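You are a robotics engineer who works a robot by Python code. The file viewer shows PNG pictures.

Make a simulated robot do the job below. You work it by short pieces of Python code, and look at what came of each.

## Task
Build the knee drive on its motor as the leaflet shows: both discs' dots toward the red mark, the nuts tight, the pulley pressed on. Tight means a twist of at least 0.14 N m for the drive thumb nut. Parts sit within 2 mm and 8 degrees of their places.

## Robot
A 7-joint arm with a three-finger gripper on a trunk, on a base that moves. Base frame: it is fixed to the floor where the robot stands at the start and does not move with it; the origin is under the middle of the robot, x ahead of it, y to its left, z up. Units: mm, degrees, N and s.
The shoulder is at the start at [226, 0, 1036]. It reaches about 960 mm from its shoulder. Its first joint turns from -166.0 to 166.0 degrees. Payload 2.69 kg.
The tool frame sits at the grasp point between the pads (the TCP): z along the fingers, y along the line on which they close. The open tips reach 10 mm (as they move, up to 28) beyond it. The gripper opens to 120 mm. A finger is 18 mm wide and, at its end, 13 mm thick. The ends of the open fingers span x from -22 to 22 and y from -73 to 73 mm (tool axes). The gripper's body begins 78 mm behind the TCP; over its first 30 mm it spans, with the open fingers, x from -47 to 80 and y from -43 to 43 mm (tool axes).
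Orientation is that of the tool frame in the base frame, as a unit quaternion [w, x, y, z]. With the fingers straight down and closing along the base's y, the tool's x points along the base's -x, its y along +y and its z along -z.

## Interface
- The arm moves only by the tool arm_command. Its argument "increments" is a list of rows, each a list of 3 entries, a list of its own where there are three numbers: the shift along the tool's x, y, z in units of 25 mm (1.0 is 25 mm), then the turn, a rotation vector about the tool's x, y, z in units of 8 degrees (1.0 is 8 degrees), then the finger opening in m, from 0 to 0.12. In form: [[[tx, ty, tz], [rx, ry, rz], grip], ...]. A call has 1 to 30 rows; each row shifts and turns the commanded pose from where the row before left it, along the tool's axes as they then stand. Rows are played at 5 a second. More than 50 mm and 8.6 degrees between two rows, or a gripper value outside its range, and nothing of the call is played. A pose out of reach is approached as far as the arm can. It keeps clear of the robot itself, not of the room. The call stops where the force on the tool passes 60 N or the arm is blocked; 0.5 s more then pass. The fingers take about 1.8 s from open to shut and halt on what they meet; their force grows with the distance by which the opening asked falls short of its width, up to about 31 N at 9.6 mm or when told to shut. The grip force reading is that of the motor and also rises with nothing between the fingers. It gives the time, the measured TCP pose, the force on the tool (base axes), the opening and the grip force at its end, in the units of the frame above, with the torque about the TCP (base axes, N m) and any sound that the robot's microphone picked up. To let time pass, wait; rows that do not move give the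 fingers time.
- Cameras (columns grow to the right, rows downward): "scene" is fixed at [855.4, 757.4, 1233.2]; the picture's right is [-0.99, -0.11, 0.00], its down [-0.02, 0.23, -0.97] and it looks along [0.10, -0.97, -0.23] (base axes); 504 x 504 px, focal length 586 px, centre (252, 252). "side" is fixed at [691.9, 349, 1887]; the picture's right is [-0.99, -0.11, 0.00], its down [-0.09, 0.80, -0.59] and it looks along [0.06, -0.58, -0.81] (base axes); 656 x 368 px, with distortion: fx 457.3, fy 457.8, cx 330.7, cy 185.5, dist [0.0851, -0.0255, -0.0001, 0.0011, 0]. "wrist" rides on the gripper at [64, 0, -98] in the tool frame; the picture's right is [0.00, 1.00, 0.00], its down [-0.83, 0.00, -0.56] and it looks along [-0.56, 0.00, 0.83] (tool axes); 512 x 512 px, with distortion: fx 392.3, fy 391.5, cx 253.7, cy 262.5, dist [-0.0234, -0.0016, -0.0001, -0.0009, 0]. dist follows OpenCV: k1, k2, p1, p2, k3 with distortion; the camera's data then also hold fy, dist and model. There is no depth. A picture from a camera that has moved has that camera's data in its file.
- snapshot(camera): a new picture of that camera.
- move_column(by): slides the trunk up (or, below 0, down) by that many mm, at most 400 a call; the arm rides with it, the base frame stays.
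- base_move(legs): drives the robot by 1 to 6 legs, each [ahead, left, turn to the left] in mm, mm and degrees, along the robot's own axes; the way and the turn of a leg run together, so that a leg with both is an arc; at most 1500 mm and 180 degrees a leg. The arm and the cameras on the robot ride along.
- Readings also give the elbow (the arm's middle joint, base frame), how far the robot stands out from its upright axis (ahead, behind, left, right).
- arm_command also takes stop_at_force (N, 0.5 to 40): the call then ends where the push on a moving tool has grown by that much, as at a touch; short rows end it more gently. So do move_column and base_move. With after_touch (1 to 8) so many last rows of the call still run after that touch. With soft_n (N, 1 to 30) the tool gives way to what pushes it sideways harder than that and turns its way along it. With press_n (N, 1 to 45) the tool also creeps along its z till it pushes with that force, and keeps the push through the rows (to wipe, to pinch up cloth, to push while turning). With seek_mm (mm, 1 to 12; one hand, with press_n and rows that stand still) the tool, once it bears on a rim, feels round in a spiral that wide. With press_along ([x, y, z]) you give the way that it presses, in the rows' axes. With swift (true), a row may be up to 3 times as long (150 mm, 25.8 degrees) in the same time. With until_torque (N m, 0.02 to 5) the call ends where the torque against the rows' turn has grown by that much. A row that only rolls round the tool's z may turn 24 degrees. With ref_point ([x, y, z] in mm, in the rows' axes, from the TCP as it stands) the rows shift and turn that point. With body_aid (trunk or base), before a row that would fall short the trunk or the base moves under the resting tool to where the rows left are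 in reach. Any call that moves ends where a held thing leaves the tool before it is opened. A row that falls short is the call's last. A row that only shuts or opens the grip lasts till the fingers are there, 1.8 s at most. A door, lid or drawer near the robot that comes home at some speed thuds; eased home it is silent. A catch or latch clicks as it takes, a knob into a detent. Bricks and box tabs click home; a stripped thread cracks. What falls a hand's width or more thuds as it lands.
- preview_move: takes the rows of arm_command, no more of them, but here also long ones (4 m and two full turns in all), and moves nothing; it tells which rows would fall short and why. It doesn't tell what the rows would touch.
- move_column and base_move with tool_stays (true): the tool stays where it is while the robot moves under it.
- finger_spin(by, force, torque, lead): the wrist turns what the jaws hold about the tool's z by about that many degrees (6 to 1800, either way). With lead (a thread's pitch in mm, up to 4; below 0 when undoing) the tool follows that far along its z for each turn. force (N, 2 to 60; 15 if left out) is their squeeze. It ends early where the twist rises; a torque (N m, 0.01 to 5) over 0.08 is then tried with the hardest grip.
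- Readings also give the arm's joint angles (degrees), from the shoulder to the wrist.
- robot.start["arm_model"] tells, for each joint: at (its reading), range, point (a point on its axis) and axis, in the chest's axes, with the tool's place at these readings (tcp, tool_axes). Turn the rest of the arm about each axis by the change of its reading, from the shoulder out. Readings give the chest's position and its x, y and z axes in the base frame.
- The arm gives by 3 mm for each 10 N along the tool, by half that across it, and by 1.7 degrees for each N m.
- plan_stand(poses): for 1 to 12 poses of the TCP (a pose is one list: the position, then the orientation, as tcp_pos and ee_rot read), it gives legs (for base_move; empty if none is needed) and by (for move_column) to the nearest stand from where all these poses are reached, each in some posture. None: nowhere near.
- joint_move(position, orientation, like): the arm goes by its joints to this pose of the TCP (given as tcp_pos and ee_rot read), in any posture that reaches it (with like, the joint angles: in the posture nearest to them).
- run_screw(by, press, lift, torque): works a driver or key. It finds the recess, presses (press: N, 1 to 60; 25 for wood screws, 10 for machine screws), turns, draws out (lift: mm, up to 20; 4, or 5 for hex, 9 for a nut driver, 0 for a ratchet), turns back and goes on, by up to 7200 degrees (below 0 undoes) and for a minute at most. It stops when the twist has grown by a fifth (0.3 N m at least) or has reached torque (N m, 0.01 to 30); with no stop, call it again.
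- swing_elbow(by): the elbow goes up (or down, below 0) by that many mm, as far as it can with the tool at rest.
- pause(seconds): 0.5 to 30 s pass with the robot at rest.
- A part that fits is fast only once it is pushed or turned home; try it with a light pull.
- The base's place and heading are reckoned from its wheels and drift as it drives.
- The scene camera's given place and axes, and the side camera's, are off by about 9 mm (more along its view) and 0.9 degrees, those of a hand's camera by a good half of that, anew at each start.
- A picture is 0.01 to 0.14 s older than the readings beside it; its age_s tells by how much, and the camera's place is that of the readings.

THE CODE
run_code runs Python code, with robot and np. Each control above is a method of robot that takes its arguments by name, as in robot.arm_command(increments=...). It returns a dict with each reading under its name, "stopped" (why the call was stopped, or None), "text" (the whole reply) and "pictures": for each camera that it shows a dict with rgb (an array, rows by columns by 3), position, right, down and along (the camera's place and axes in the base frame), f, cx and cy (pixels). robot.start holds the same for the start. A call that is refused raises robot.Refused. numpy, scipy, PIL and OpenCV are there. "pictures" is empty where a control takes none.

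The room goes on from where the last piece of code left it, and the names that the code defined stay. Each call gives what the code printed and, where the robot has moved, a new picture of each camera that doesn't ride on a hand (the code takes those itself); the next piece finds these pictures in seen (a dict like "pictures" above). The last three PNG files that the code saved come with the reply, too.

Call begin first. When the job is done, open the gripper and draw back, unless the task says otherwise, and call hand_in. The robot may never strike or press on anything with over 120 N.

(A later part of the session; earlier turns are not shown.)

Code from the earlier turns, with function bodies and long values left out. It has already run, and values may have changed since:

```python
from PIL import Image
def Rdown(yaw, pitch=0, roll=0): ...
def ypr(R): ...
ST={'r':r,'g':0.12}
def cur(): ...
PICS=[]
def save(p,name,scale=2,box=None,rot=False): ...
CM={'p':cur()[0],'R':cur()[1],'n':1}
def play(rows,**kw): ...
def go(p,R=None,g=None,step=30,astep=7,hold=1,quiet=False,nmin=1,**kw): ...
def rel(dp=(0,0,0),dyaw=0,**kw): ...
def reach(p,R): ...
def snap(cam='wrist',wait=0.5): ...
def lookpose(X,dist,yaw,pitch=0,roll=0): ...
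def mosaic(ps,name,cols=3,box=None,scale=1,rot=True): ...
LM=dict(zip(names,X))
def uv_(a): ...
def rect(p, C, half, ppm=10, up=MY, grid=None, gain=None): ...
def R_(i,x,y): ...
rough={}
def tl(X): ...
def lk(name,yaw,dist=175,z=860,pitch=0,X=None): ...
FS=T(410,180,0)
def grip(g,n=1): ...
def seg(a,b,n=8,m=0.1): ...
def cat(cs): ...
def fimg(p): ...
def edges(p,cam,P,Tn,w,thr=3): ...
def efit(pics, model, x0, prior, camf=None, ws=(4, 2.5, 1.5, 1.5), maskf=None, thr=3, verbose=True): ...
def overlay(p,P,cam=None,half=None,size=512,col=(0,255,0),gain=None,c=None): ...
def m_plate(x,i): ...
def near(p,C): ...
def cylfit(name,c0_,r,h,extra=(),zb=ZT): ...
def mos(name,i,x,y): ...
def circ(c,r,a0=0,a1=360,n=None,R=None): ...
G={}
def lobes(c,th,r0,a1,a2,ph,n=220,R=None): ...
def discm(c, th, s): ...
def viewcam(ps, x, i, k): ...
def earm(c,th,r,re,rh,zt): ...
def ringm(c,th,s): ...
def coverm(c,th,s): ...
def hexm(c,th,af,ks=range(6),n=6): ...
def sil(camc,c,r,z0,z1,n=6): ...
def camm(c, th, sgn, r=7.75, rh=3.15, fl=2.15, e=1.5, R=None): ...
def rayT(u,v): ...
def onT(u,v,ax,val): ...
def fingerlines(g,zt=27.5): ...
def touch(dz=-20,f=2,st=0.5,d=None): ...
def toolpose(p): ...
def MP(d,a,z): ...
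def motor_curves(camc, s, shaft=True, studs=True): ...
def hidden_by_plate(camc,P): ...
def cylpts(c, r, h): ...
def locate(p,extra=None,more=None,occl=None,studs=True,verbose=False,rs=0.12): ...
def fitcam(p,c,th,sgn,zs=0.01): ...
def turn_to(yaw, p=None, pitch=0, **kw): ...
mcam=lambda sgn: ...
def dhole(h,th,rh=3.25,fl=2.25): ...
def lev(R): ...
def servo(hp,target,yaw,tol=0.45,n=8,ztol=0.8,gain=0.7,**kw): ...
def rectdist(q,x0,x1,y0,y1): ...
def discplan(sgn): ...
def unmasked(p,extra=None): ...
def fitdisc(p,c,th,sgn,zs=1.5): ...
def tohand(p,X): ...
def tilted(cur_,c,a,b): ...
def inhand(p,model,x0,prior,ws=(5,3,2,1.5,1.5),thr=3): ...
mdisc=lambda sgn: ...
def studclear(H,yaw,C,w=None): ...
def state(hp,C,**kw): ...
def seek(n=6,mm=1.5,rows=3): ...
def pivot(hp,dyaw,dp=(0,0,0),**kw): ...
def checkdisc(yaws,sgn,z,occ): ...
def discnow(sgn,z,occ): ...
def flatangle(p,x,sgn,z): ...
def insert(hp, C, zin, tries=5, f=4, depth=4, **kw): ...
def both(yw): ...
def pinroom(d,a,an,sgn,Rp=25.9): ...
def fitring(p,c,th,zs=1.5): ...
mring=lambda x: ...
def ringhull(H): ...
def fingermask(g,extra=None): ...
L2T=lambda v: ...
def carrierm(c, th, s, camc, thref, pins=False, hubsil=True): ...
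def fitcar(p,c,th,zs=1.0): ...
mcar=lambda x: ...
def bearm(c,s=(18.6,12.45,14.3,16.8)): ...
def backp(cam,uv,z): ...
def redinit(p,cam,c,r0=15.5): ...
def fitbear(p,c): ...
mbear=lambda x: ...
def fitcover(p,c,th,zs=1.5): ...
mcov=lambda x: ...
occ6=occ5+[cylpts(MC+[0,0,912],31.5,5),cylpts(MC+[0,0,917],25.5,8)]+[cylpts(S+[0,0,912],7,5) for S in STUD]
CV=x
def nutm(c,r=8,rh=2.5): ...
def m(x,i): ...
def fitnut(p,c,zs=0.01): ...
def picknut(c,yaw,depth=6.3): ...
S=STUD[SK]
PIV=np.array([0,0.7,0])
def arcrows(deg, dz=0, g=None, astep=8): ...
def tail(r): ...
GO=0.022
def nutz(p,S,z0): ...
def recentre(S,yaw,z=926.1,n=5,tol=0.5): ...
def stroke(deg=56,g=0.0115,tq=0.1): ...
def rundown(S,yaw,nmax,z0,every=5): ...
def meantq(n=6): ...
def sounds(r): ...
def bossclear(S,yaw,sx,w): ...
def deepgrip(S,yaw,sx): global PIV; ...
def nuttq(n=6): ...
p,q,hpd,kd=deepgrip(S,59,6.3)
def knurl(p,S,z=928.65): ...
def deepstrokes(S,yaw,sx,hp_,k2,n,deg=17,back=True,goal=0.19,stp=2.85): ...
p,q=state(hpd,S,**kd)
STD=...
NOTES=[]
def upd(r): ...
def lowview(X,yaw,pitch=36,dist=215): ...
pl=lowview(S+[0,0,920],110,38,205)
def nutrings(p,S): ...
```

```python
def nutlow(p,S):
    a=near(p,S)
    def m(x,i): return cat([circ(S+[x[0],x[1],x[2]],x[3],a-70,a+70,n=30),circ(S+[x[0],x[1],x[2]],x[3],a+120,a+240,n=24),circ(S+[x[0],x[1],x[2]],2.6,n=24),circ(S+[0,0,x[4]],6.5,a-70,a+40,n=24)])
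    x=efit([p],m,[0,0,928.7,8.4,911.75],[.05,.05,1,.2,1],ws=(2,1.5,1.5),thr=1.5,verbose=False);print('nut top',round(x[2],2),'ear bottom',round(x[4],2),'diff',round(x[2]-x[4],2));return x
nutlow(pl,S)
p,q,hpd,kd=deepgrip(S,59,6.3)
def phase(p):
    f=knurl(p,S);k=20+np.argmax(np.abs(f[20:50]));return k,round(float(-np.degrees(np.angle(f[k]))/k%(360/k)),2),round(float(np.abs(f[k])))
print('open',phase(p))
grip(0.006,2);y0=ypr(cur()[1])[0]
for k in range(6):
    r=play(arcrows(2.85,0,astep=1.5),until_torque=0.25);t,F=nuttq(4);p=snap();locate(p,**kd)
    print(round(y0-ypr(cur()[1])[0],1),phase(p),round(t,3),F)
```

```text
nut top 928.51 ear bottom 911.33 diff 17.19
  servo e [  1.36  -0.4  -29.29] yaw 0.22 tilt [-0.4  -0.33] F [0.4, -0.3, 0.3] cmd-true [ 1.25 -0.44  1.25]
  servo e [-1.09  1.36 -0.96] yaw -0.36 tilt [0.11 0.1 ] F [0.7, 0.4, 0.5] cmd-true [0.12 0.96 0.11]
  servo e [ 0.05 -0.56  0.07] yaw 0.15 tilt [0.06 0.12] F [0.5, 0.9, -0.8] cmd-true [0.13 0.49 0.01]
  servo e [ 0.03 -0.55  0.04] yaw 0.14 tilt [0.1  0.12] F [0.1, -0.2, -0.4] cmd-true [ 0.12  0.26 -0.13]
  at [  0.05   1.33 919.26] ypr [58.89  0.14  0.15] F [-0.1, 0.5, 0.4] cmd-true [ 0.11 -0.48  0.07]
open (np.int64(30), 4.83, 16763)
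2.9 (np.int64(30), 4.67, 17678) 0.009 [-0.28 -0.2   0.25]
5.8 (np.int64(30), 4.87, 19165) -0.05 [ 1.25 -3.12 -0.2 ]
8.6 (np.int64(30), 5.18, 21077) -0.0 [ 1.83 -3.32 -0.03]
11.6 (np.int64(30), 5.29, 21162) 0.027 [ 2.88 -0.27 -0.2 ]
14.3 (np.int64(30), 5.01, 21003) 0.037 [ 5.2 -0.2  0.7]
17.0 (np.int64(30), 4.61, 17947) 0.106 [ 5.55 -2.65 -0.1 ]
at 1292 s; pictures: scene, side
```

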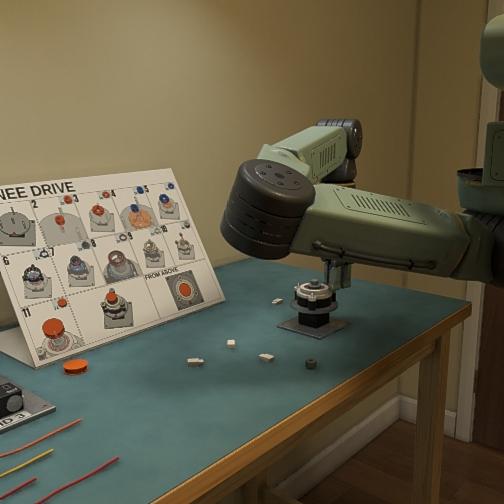

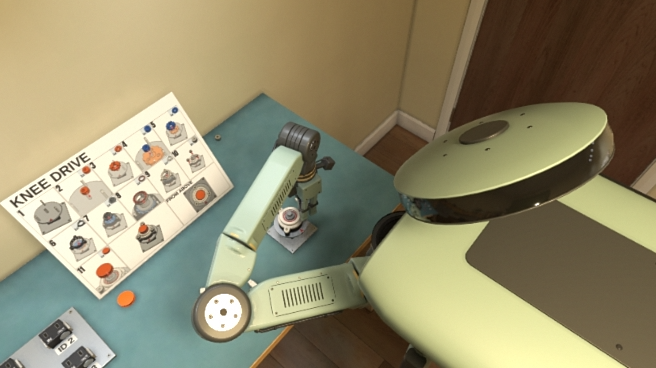

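```python
def back(yaw,S,hp_,k2):
    grip(GO,1);y=ypr(CM['R'])[0];play(arcrows(-((yaw-y+180)%360-180),0,astep=4)+[[[0,0,0],[0,0,0],GO]])
    for k in range(3):
        p=snap();tp,tR=locate(p,**k2);e=S+[0,0,919.4]-(tp+lev(tR).apply(hp_))
        if np.abs(e).max()<0.65: break
        rel(e*0.6,quiet=True)
    return p
def rawtq(r):
    rv=CM['R'].apply(PIV)/1000;F=r['force'];return round(r['torque'][2]-(rv[0]*F[1]-rv[1]*F[0]),3)
for tq in (0.12,0.16):
    p=back(59,S,hpd,kd);print('phase',phase(p))
    grip(0.0,3);y0=ypr(cur()[1])[0];print('gripped',rawtq(ST['r']),ST['r']['opening'],ST['r']['grip_force'])
    r=play(arcrows(17,0,astep=2),until_torque=tq);print(tq,'turned',round(y0-ypr(cur()[1])[0],1),rawtq(r),r['force'],r['stopped'])
    print([rawtq(upd(robot.pause(seconds=0.5))) for k in range(6)])
    p=snap();locate(p,**kd);print('phase',phase(p))
```

```text
phase (np.int64(30), 4.96, 13649)
gripped 0.021 17.2 31.2
0.12 turned 16.7 0.041 [1.0, 0.8, 0.4] stopped in row 9: the torque grew by the amount asked; the commanded pose is now the measured one
[np.float64(0.04), np.float64(0.012), np.float64(0.026), np.float64(0.003), np.float64(-0.002), np.float64(0.012)]
phase (np.int64(28), 6.2, 9796)
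phase (np.int64(29), 5.6, 12189)
gripped -0.01 17.2 31.1
0.16 turned 17.1 0.099 [-0.8, 3.8, -0.8] None
[np.float64(0.051), np.float64(0.021), np.float64(-0.003), np.float64(0.008), np.float64(0.021), np.float64(0.009)]
phase (np.int64(28), 4.78, 9783)
at 1319 s; pictures: scene, side
```

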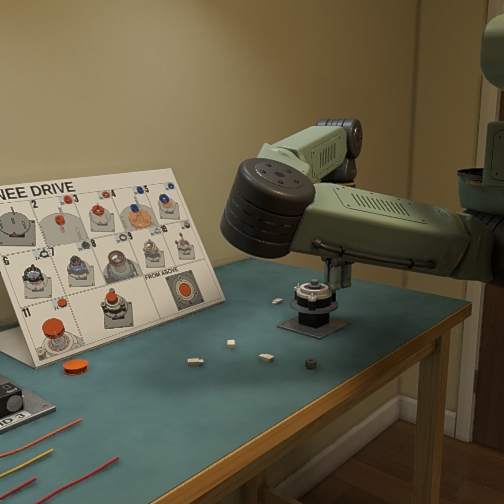

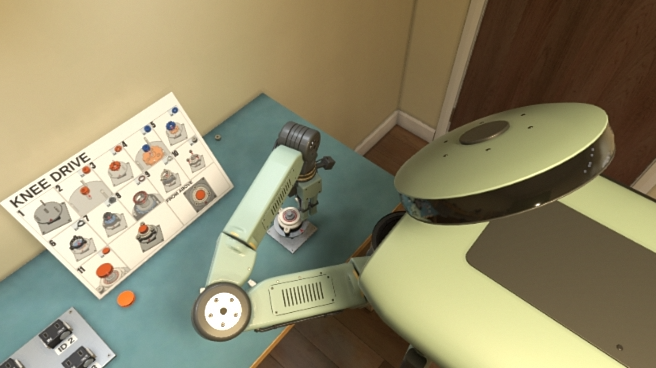

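```python
def phase(p,S,z=928.6):
    x=efit([p],lambda x,i:nutm([S[0]+x[0],S[1]+x[1],z],8.3+x[2],2.65+x[3]),[0,0,0,0],[1,1,.3,.3],ws=(4,2.5,1.5),verbose=False)
    C=S+[x[0],x[1],0];f=knurl(p,C,z);k=20+np.argmax(np.abs(f[20:50]))
    return int(k),round(float(-np.degrees(np.angle(f[30]))/30%12),2),round(float(np.abs(f[30]))),x[:2].round(1)
for q_ in PICS[-16:]:
    if 'cam' in q_: print(q_['id'],round(ypr(toolpose(q_)[1])[0],1),q_['open'],phase(q_,S))
mosaic([rect(q_,S+[0,0,928.6],11,16) for q_ in PICS[-16:] if 'cam' in q_][-12:],'a',cols=4,rot=False)
```

```text
332 58.9 22.3 (30, 4.7, 14458, array([-0.1,  0.2]))
333 58.9 22.3 (30, 4.74, 19656, array([-0.2,  0.1]))
334 56.1 17.3 (30, 4.54, 20505, array([-0.1,  0.2]))
335 53.1 16.8 (30, 4.79, 21583, array([-0.1,  0.1]))
336 50.3 16.8 (30, 5.07, 25203, array([-0.1,  0.2]))
337 47.2 16.7 (30, 5.18, 26161, array([-0.1,  0.2]))
338 44.6 16.7 (30, 4.97, 24790, array([-0.1,  0.2]))
339 41.8 16.7 (30, 4.49, 23950, array([-0.2,  0.2]))
340 58.8 21.8 (30, 4.83, 18590, array([-0.2,  0.1]))
341 58.8 21.8 (30, 4.86, 20215, array([-0.2,  0.1]))
342 58.8 21.8 (30, 4.85, 16818, array([-0.2,  0.1]))
343 41.9 16.4 (30, 4.03, 26570, array([-0.7,  0.3]))
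344 59.4 21.7 (30, 4.24, 15306, array([-0.2,  0.2]))
345 59.4 21.7 (30, 4.28, 16593, array([-0.2,  0.1]))
346 59.4 21.7 (30, 4.22, 17230, array([-0.2,  0.2]))
347 41.9 16.4 (30, 3.51, 23595, array([-0.8,  0.2]))
at 1319 s; pictures: a.png
```

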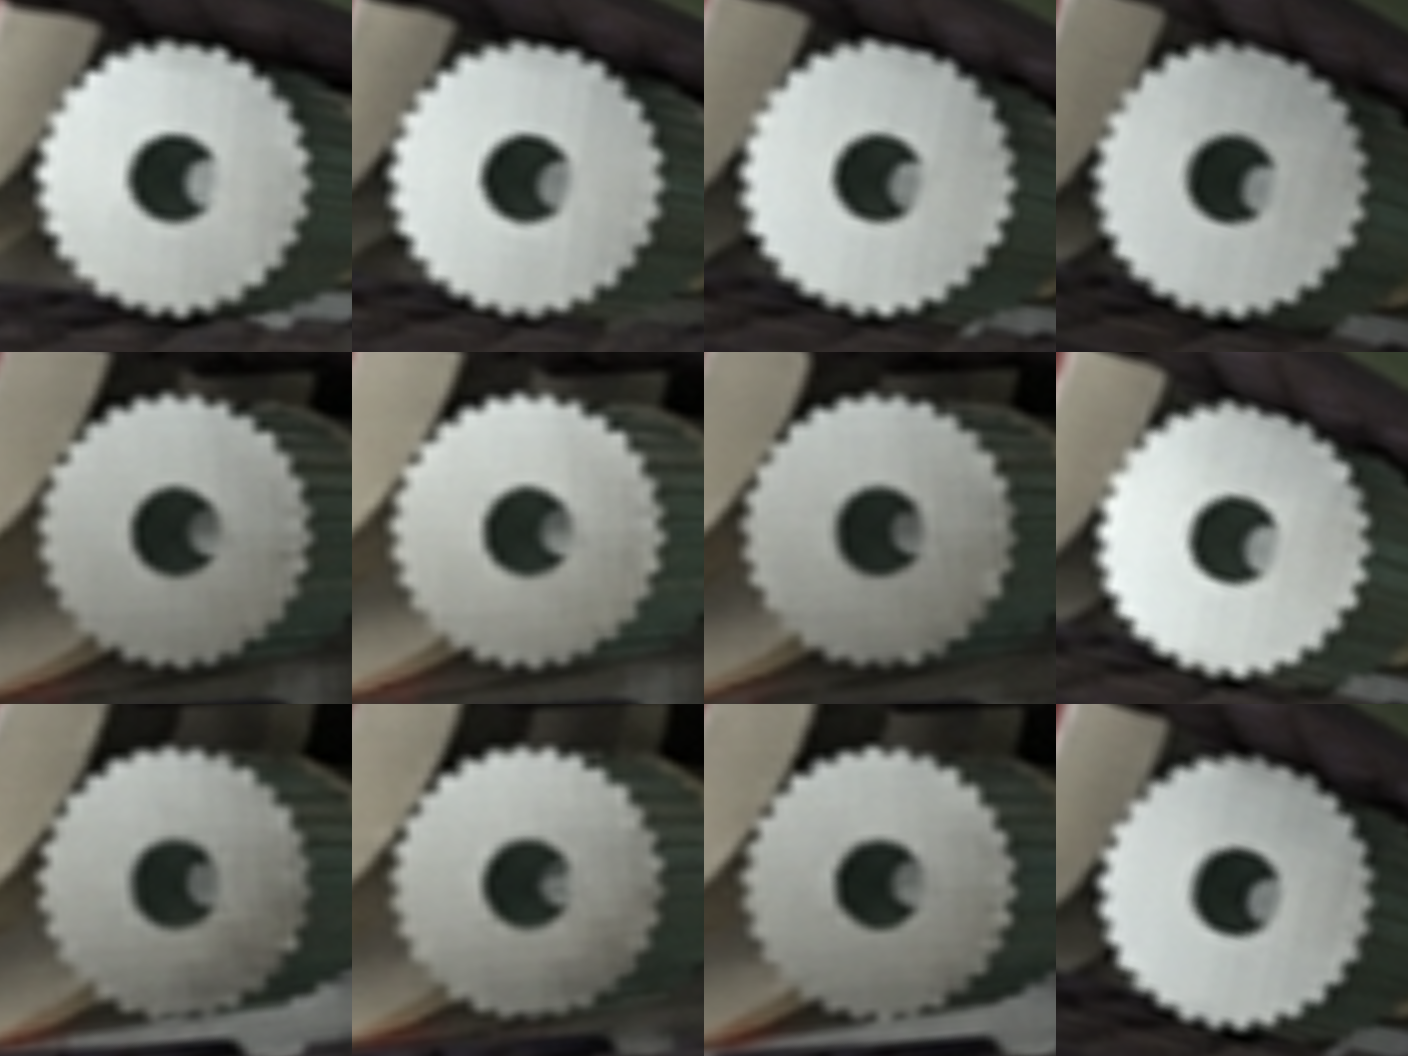

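```python
def tighten(S,yaw,hp_,k2,astep,tq,deg=17):
    p=back(yaw,S,hp_,k2);ph=phase(p,S)[1]
    grip(0.0,3);y0=ypr(cur()[1])[0];t0=rawtq(ST['r']);F0=ST['r']['force']
    r=play(arcrows(deg,0,astep=astep),until_torque=tq)
    print('phase before',ph,'start tq',t0,F0,'| stop',tq,'turned',round((y0-ypr(cur()[1])[0]+180)%360-180,1),'end tq',rawtq(r),r['force'],r['opening'],r['stopped'])
    return r
for a in (4.3,4.3):
    r=tighten(S,59,hpd,kd,a,0.2)
    if r['stopped']: break
p=back(59,S,hpd,kd);print('phase',phase(p,S))
```

```text
phase before 3.74 start tq -0.04 [-1.5, 0.6, -0.2] | stop 0.2 turned 16.9 end tq 0.082 [-2.5, 1.6, -0.6] 16.6 None
phase before 3.48 start tq -0.052 [-1.5, 1.2, 0.0] | stop 0.2 turned 16.7 end tq 0.079 [-2.1, 2.5, -0.4] 16.4 None
phase (30, 3.1, 18956, array([-0.2,  0.2]))
at 1335 s; pictures: scene, side
```

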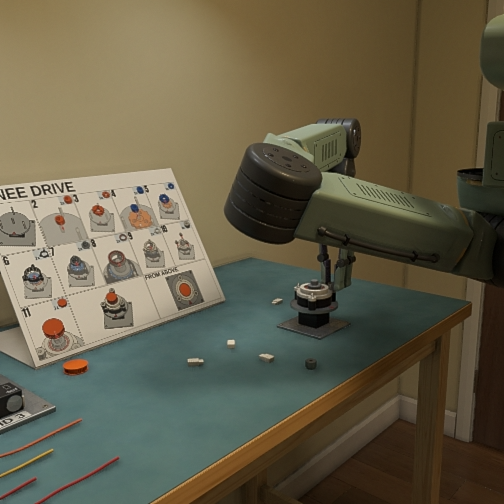

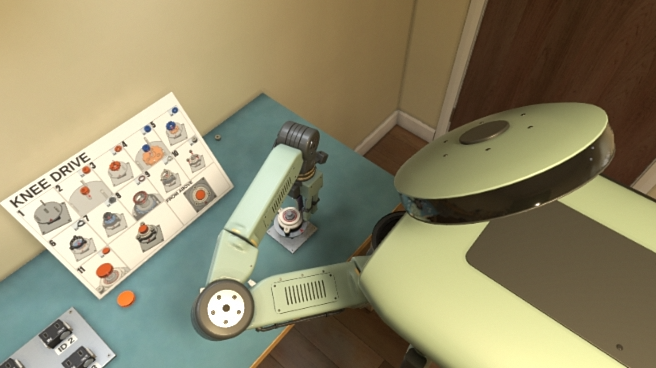

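```python
for a,tq in ((8.5,0.2),(8.5,0.16),(8.5,0.12),(4.3,0.12),(4.3,0.08),(2,0.08)):
    r=tighten(S,59,hpd,kd,a,tq)
p=back(59,S,hpd,kd);print('phase',phase(p,S))
```

```text
phase before 3.09 start tq -0.008 [0.6, 0.5, 1.0] | stop 0.2 turned 17.0 end tq 0.122 [-1.0, 0.8, 0.5] 16.2 None
phase before 2.86 start tq -0.013 [-3.2, 1.8, 0.3] | stop 0.16 turned 16.6 end tq 0.091 [-1.0, 1.1, 4.1] 16.2 None
phase before 2.66 start tq 0.015 [-0.9, -0.1, -1.2] | stop 0.12 turned 4.6 end tq -0.093 [-0.1, 0.7, -0.5] 16.6 stopped in row 2: the torque grew by the amount asked; the commanded pose is now the measured one
phase before 9.39 start tq -0.022 [-1.9, 0.6, -0.8] | stop 0.12 turned 12.7 end tq -0.057 [0.2, -0.6, 0.5] 16.2 stopped in row 4: the torque grew by the amount asked; the commanded pose is now the measured one
phase before 8.57 start tq -0.019 [-1.0, 1.0, 0.4] | stop 0.08 turned 2.2 end tq -0.105 [1.1, 0.2, 0.2] 16.9 stopped in row 2: the torque grew by the amount asked; the commanded pose is now the measured one
phase before 0.18 start tq -0.012 [-0.6, -0.3, 1.1] | stop 0.08 turned 8.9 end tq -0.06 [0.9, 1.2, 0.6] 16.4 stopped in row 6: the torque grew by the amount asked; the commanded pose is now the measured one
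phase (30, 0.29, 19871, array([-0.2,  0.2]))
at 1381 s; pictures: scene, side
```

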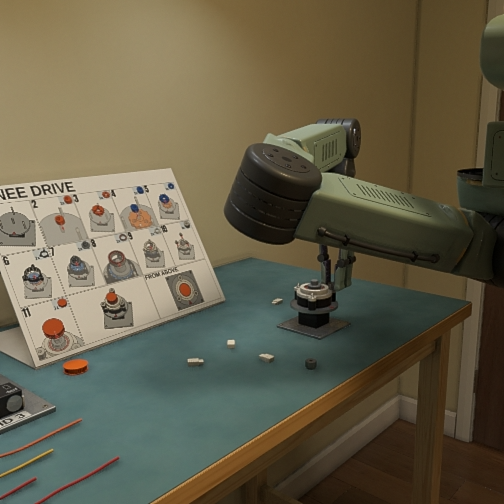

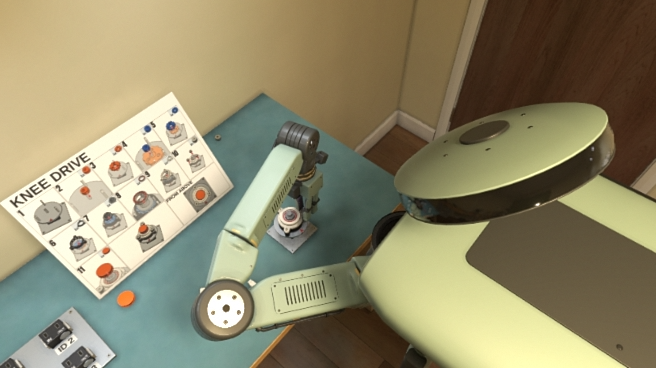

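```python
for g in (0.0135,0.010):
    p=back(54,S,hpd,kd)
    grip(g,3);print('grip',ST['r']['opening'],ST['r']['grip_force'])
    log=[]
    for k in range(4):
        r=go(CM['p']+[0,0,1.5],hold=0,quiet=True);log.append((r['force'][2],r['tcp_pos'][2],r['opening']))
    print(log,[upd(robot.pause(seconds=0.5))['force'][2] for k in range(4)])
    grip(GO,1);rel([0,0,-5],quiet=True)
p=back(59,S,hpd,kd);print('phase',phase(p,S))
```

```text
grip 16.6 8.4
[(-4.3, 945.8, 16.6), (-4.7, 947.2, 16.6), (-4.1, 951.0, 16.6), (-4.4, 951.2, 16.6)] [-4.6, -4.3, -4.7, -4.1]
grip 16.8 17.2
[(-5.8, 946.5, 16.8), (-9.5, 946.5, 16.8), (-9.0, 947.6, 16.8), (-9.9, 948.8, 16.8)] [-10.1, -8.9, -9.4, -8.9]
phase (30, 1.01, 19504, array([-0.2,  0.2]))
at 1403 s; pictures: scene, side
```

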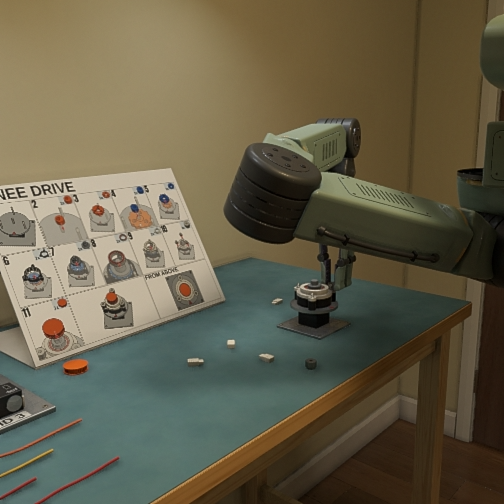

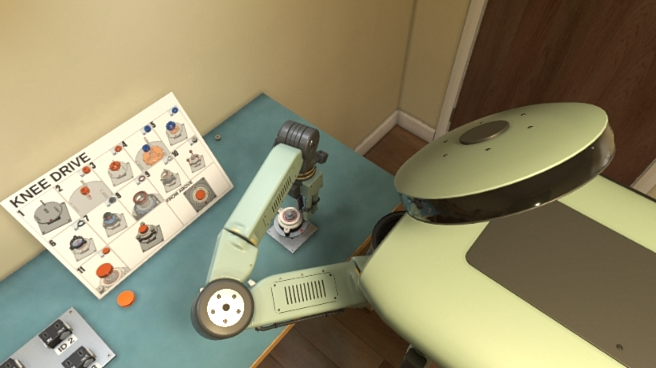

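```python
p=back(52,S,hpd,kd)
yv=lev(CM['R']).apply([0,1,0]);p00=CM['p'].copy()
# single pad (on -y) is pushed toward +y against the nut
for k in range(8):
    r=rel(yv*0.8,quiet=True);r=upd(robot.pause(seconds=0.5));L=-np.array(r['force'])@yv;print(round(L,1),r['opening'],end=' | ')
    if L>10: break
print()
for k in range(3):
    r=rel([0,0,1.5],quiet=True);r=upd(robot.pause(seconds=0.5));F=np.array(r['force']);print('side',round(-F@yv,1),'Fz',F[2],'ratio',round(F[2]/(F@yv),2),r['opening'])
go(p00+[0,0,4.5],quiet=True);go(p00,quiet=True)
p=back(59,S,hpd,kd);print('phase',phase(p,S))
```

```text
0.6 21.6 | 1.3 21.6 | 0.2 21.9 | 1.4 21.9 | 2.4 21.9 | 4.7 22.4 | 4.1 22.4 | 9.1 23.2 | 
side 8.6 Fz -2.5 ratio 0.29 23.2
side 7.5 Fz -2.0 ratio 0.27 22.8
side 9.8 Fz -2.8 ratio 0.28 23.5
phase (30, 1.08, 17179, array([-0.2,  0.2]))
at 1422 s; pictures: scene, side
```

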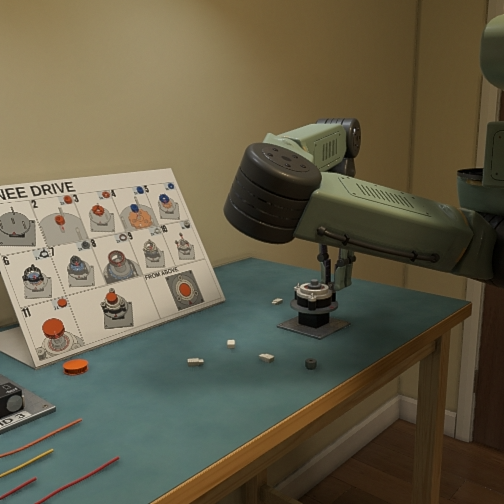

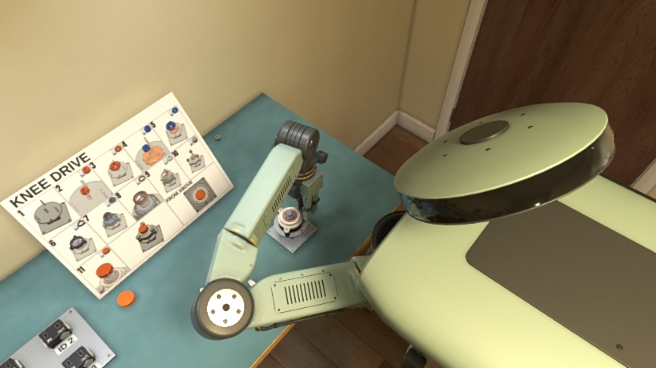

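```python
import inspect
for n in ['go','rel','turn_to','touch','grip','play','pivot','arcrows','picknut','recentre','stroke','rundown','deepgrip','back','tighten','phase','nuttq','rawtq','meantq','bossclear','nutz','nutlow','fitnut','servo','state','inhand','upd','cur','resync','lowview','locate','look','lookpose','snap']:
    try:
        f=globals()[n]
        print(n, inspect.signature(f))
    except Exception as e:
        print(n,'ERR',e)
print(CM)
print(cur())
print(PIV,hpd,kd,S)
print(G['pulley'], LM['nC'], rough['nutA'], FS)
```

```text
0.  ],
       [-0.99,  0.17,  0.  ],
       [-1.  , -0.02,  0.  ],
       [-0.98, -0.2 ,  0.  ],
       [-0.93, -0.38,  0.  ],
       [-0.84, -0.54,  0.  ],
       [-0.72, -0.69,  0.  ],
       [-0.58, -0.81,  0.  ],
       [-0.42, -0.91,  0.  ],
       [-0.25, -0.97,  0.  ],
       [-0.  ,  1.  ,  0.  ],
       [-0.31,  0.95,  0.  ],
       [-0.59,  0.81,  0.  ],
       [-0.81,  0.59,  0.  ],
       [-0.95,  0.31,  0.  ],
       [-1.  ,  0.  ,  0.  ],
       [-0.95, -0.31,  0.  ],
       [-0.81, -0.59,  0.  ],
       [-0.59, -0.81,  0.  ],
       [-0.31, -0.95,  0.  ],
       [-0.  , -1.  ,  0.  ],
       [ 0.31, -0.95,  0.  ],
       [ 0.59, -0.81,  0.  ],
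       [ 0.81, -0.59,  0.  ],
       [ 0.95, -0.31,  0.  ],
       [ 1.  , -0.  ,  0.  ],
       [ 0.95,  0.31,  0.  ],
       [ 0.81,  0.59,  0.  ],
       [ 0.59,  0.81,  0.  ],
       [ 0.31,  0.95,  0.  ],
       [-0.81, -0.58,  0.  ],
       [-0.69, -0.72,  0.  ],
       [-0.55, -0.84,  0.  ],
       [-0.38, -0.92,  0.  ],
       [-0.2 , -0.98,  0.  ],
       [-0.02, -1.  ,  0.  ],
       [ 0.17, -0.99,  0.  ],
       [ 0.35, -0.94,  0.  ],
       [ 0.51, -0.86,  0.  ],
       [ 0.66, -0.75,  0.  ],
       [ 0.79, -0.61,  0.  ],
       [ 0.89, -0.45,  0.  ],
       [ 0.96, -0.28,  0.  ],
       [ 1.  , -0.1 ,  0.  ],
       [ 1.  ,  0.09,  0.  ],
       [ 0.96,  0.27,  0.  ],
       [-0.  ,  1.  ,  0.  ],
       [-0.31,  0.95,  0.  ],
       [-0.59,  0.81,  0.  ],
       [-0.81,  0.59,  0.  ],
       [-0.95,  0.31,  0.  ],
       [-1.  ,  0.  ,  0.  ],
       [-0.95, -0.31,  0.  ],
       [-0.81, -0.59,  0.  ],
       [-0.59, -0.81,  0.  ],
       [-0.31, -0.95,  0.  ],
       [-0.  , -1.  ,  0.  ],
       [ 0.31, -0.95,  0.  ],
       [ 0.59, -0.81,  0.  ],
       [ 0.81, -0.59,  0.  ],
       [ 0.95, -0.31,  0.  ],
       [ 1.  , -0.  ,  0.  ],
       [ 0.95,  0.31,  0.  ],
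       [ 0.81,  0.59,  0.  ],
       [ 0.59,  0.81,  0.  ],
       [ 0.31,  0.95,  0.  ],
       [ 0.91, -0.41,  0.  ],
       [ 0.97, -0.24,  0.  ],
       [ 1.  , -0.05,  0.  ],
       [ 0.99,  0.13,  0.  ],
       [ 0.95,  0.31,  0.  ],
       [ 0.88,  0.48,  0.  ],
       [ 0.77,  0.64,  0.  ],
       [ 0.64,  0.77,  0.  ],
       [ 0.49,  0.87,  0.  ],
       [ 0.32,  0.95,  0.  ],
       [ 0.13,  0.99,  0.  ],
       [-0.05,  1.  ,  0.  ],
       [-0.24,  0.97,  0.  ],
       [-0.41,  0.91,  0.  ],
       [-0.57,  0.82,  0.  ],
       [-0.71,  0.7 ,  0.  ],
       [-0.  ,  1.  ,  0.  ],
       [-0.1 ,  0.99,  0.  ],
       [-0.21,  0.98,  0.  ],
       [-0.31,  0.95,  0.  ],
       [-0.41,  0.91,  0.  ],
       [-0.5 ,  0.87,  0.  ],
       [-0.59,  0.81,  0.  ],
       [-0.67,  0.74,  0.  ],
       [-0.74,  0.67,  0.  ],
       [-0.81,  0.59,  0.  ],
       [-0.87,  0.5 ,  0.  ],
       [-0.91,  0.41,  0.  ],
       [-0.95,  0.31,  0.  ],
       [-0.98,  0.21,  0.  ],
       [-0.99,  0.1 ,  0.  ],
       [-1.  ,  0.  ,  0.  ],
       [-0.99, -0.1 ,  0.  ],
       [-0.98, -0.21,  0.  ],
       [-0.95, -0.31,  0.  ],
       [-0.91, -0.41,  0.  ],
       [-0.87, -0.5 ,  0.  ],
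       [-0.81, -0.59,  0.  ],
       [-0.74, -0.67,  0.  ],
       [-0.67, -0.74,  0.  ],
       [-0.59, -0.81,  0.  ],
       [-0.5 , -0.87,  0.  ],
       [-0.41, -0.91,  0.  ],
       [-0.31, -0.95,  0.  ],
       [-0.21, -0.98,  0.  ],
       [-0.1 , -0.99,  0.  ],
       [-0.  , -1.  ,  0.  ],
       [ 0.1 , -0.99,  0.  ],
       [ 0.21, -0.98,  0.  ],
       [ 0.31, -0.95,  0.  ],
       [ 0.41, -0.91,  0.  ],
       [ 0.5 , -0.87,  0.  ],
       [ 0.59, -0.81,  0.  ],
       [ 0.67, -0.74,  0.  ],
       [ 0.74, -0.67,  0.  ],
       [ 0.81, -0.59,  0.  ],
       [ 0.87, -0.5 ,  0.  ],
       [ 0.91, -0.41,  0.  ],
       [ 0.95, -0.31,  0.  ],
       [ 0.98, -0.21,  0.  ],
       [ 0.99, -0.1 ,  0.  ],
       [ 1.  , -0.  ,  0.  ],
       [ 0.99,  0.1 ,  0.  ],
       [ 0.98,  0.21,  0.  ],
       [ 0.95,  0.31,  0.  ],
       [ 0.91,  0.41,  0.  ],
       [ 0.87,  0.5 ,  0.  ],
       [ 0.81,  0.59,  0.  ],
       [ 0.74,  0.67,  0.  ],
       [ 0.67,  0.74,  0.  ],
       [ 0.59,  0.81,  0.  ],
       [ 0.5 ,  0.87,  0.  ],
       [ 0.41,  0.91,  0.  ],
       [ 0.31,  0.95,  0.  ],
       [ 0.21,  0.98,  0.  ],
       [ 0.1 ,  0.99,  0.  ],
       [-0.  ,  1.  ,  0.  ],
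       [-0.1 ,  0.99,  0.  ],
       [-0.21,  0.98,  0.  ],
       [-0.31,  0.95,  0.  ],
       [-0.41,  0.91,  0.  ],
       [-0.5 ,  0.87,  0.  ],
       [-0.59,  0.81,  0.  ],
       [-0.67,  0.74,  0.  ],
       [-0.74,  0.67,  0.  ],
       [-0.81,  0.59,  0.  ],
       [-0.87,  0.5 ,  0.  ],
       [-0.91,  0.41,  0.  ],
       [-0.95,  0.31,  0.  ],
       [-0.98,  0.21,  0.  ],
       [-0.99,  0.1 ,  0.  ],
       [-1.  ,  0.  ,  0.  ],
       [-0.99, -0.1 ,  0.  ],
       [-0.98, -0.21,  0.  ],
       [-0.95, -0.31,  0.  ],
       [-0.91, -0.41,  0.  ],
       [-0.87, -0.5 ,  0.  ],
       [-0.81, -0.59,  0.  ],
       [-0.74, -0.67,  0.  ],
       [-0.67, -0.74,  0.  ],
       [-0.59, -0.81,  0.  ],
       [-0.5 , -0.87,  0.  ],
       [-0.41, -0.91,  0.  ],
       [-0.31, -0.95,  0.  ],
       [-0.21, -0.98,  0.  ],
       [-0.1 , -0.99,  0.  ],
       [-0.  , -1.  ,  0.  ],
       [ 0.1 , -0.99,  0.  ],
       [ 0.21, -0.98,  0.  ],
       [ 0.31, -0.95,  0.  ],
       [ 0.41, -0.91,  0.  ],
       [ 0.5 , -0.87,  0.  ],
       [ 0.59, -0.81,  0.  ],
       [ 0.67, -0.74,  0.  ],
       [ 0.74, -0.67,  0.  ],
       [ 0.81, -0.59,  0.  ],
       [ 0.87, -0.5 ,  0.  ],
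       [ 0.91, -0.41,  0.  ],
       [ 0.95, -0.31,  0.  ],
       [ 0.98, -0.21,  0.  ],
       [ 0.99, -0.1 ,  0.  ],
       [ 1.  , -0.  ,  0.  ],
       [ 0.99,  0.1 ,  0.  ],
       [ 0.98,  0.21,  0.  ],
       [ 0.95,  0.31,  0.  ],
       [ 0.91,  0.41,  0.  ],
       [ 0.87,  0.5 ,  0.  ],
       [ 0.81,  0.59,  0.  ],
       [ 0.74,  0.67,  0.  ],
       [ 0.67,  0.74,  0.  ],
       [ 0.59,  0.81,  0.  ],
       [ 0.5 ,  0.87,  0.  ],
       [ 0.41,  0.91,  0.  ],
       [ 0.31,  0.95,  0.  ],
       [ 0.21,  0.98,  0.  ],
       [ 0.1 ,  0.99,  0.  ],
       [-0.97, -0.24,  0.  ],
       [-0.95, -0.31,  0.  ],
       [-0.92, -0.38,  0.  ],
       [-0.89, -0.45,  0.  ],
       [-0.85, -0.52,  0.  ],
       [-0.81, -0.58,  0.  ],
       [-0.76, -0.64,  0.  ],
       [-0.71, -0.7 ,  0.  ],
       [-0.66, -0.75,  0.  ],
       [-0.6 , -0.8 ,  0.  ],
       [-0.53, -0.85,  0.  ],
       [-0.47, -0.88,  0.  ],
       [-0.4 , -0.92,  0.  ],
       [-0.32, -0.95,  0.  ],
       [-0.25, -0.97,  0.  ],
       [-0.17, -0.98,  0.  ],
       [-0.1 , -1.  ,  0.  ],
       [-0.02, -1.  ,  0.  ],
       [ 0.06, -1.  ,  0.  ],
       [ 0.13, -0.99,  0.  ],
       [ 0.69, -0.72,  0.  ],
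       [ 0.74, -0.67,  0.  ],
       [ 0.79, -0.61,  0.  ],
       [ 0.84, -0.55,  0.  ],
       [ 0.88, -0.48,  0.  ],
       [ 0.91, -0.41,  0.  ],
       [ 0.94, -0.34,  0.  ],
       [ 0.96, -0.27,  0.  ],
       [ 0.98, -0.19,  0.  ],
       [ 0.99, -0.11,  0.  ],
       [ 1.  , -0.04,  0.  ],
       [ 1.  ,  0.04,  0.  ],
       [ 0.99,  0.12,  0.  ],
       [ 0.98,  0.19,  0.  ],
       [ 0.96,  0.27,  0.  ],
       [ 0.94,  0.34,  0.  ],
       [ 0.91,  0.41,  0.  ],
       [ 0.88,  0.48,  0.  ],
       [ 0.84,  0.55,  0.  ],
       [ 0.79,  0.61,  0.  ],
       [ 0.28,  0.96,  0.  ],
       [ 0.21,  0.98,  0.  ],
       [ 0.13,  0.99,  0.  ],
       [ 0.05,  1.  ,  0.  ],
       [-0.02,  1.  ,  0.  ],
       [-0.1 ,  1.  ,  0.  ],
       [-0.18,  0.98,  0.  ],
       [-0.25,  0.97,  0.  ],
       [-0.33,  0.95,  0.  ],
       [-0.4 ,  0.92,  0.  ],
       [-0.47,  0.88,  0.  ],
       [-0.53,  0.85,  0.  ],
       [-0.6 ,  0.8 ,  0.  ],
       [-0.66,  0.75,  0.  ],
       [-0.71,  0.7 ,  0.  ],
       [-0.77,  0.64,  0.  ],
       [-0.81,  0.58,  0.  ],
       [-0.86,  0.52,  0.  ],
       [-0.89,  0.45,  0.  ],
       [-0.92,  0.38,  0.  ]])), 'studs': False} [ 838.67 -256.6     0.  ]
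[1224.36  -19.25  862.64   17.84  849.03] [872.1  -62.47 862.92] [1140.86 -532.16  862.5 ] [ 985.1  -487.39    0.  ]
at 1422 s; pictures: none, as the robot has not moved
```

```python
print(CM)
print(cur())
print(PIV,hpd,S)
```

```text
{'p': array([ 835.77, -262.91,  947.62]), 'R': Rotation.from_matrix(array([[-0.52, -0.86, -0.  ],
                            [-0.86,  0.52,  0.01],
                            [-0.01,  0.01, -1.  ]])), 'n': 35}
(array([ 835.3, -263.5,  947.2]), Rotation.from_matrix(array([[-0.52, -0.86, -0.  ],
                            [-0.86,  0.52,  0.01],
                            [-0.01,  0.01, -1.  ]])))
[-6.3  0.1  0. ] [  6.3   0.1 -27.5] [ 838.67 -256.6     0.  ]
at 1422 s; pictures: none, as the robot has not moved
```

```python
p=snap(); save(p['rgb'],'w.png') if False else None
```

```text
at 1423 s; pictures: scene, side
```

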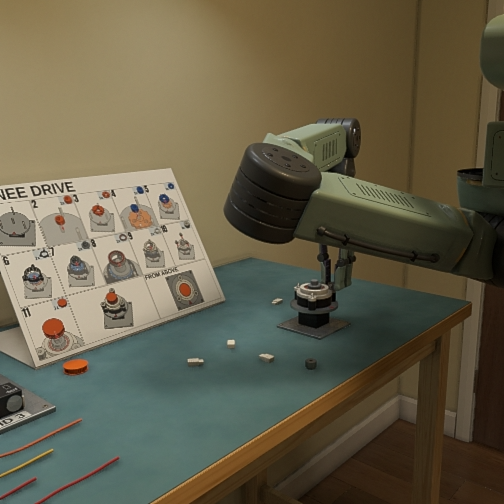

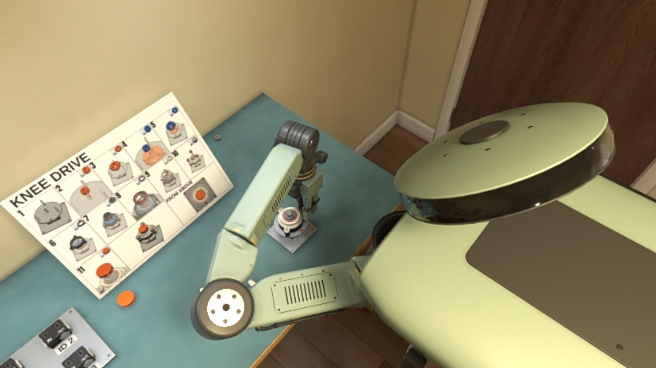

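```python
CAL=[]
def slipstroke(S,yaw,hp_,k2,g,deg=17,astep=1.5):
    p=back(yaw,S,hp_,k2);ph=phase(p,S)
    grip(g,3);gf=ST['r']['grip_force'];op=ST['r']['opening']
    r=play(arcrows(deg,0,astep=astep));t1=rawtq(r)
    t,F=nuttq(3)
    print('phase before',ph,'| g',g,'gf',gf,'open',op,'end tq',t1,'mean',round(t,3),'F',F.round(1))
    CAL.append((ph[1],gf,t1,t))
for g in [0.0125,0.0115,0.0105]:
    slipstroke(S,59,hpd,kd,g)
p=back(59,S,hpd,kd);print(phase(p,S));save(p,'w',1.5)
```

```text
phase before (30, 1.11, 17359, array([-0.2,  0.1])) | g 0.0125 gf 11.2 open 16.9 end tq 0.072 mean 0.029 F [ 4.  -1.9  0.3]
phase before (30, 0.77, 19414, array([-0.2,  0.1])) | g 0.0115 gf 15.5 open 17.1 end tq 0.079 mean 0.04 F [ 4.1 -2.7  0.1]
phase before (30, 0.04, 17430, array([-0.2,  0.2])) | g 0.0105 gf 19.4 open 16.7 end tq 0.153 mean 0.059 F [3.2 1.  0.4]
(30, 11.08, 18181, array([-0.2,  0.2]))
at 1457 s; pictures: scene, side, w.png
```

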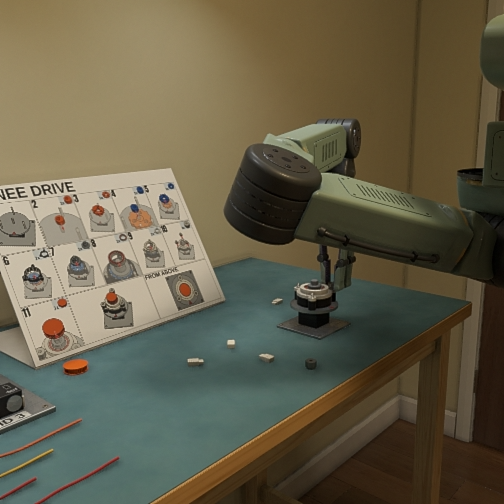

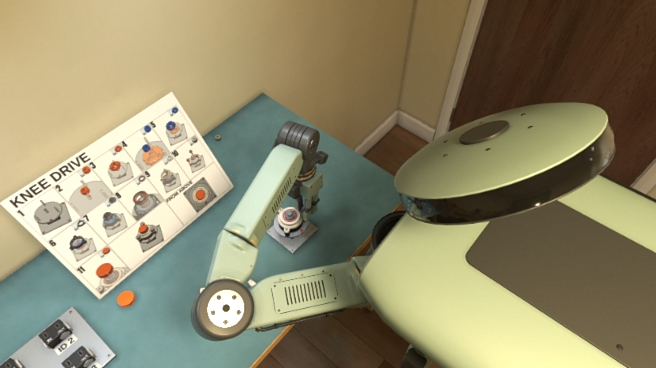

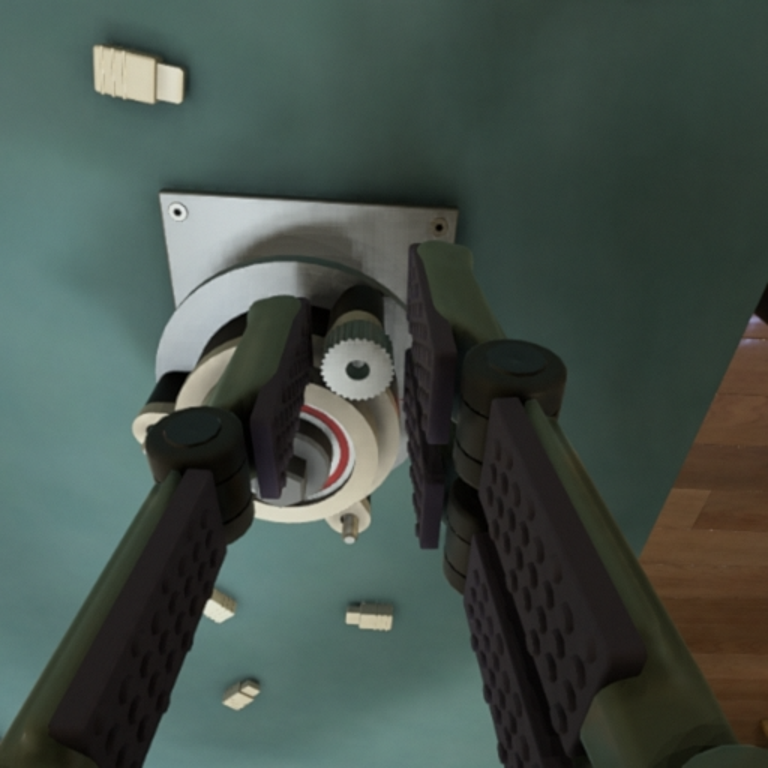

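```python
def track(S,k2,steps,d=2,n=4):
    out=[]
    for k in range(steps+1):
        if k: play(arcrows(d,0,astep=2))
        t,F=nuttq(n);p=snap(wait=0);tp,tR=locate(p,**k2);ph=phase(p,S)
        h=tohand(p,S+[0,0,928.6])
        print(k,'yaw',round(ypr(tR)[0],2),'cmd',round(ypr(CM['R'])[0],2),'phase',ph[1],ph[0],ph[2],'tq',round(t,3),'F',F.round(1),'h',h.round(2),'op',ST['r']['opening'])
        out.append((ypr(tR)[0],ph[1],t))
    return p,out
grip(0.0,3)
p,o=track(S,kd,8)
save(p,'w',1.5)
grip(GO,1);p=snap();locate(p,**kd);print(phase(p,S))
```

```text
0 yaw 58.87 cmd 58.78 phase 11.93 30 17589 tq -0.051 F [-1.4  3.5 -0.1] h [  5.68  -0.01 -17.93] op 16.7
1 yaw 56.84 cmd 56.78 phase 0.04 30 20013 tq -0.01 F [-1.6  3.4 -0.3] h [  5.57   0.03 -17.9 ] op 16.7
2 yaw 54.93 cmd 54.78 phase 0.04 30 21377 tq 0.025 F [-0.8  3.6  0.2] h [  5.33   0.07 -17.9 ] op 16.7
3 yaw 52.98 cmd 52.78 phase 11.99 30 22586 tq 0.032 F [-2.3  5.6  0. ] h [  5.55   0.04 -17.81] op 16.4
4 yaw 51.11 cmd 50.78 phase 11.88 30 23404 tq 0.039 F [-1.8  3.1  0.4] h [  5.68   0.06 -17.82] op 16.4
5 yaw 48.98 cmd 48.91 phase 11.42 30 22410 tq 0.044 F [-1.2  0.8  0.2] h [  5.77  -0.03 -17.83] op 16.4
6 yaw 47.04 cmd 46.91 phase 10.52 30 25023 tq 0.043 F [3.  0.9 0.1] h [  5.77  -0.04 -17.78] op 16.4
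7 yaw 45.0 cmd 45.04 phase 9.12 30 24289 tq 0.062 F [2.6 0.6 0.2] h [  5.85  -0.05 -17.87] op 16.4
8 yaw 42.73 cmd 43.04 phase 7.6 30 23592 tq 0.052 F [ 3.1  1.  -0.1] h [  6.19  -0.56 -17.55] op 16.4
(30, 7.69, 26723, array([-0.3,  0.2]))
at 1482 s; pictures: scene, side, w.png
```

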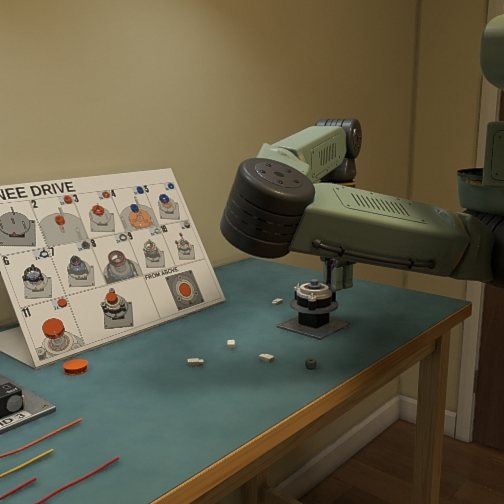

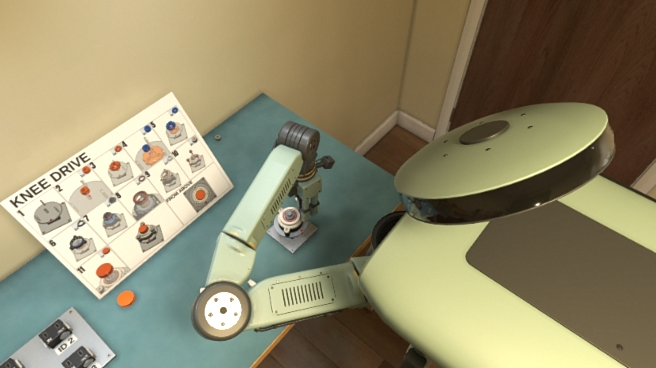

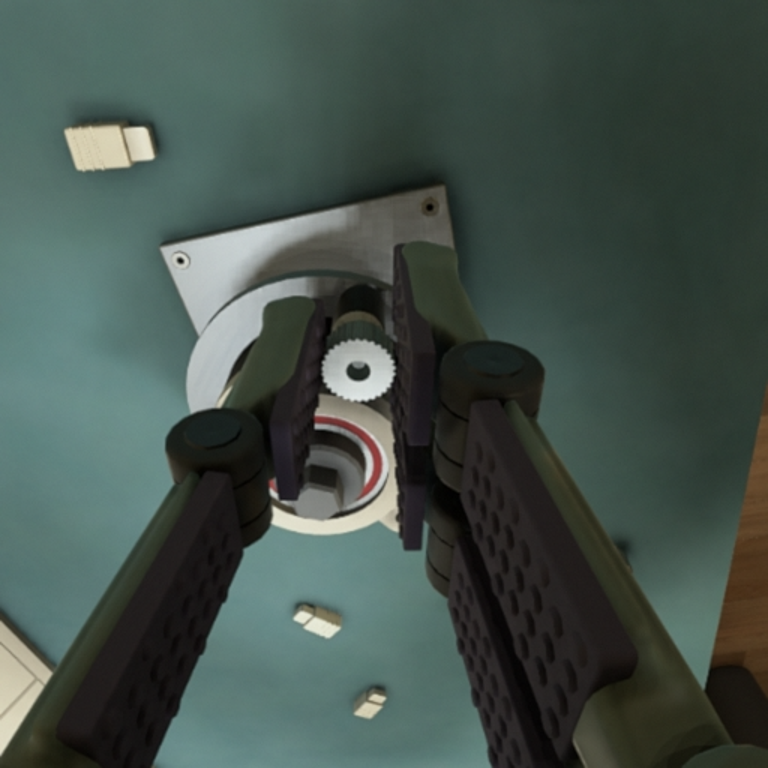

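```python
ps=PICS[-10:]
ims=[]
for i in (0,4,8):
    im=Image.fromarray(ps[i]['rgb']).crop((130,140,350,380)).resize((660,720),Image.BICUBIC);ims.append(np.array(im))
Image.fromarray(np.clip((np.hstack(ims)/255.)**0.6*255,0,255).astype('uint8')).save('a.png')
d=np.abs(ps[0]['rgb'].astype(float)-ps[7]['rgb'].astype(float)).sum(2)
Image.fromarray(np.clip(d*4,0,255).astype('uint8')).resize((1024,1024)).save('b.png')
T_=[]
for k in range(8):
    r=upd(robot.pause(seconds=0.5));T_.append(list(r['torque'])+list(r['force']))
print(np.array(T_).round(3).tolist())
print(r['text'])
```

```text
[[-0.04, 0.03, 0.0, 0.4, 0.1, 0.0], [0.01, 0.01, 0.01, -0.4, 0.8, 0.0], [-0.01, -0.01, 0.01, -0.5, 0.0, 1.0], [0.02, 0.01, -0.02, 0.3, 0.3, 0.7], [-0.02, 0.02, 0.0, -0.4, -0.8, -0.2], [0.02, 0.03, 0.02, -0.6, 0.0, -0.1], [0.02, 0.05, -0.02, -0.2, 0.5, 0.9], [0.01, -0.01, 0.01, -0.1, -0.1, -0.8]]
clock: 1485.7
tcp_pos: [834.1, -260.7, 946.9]
ee_rot: [0.0, -0.367, 0.93, 0.005]
force: [-0.1, -0.1, -0.8]
mean force: [0.04, 0.05, -0.21]
torque: [0.01, -0.01, 0.01]
opening: 21.5
grip_force: 0.0
joint angles: [-65.2, 100.5, 66.1, 137.2, 64.7, 98.3, 27.4]
elbow: [923.9, 82.4, 1119.3]
trunk travel left (down, up): [-615.0, -2.0]
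robot x, y, heading: [420.3, 46.6, -33.4]
stands out: [566.0, 306.0, 368.0, 306.0]
chest position: [523.3, -20.0, 1040.7]
chest axes: [[0.8339, -0.5519, 0.0], [0.5519, 0.8339, 0.0], [0.0, 0.0, 1.0]]
at 1486 s; pictures: scene, side, a.png, b.png
```

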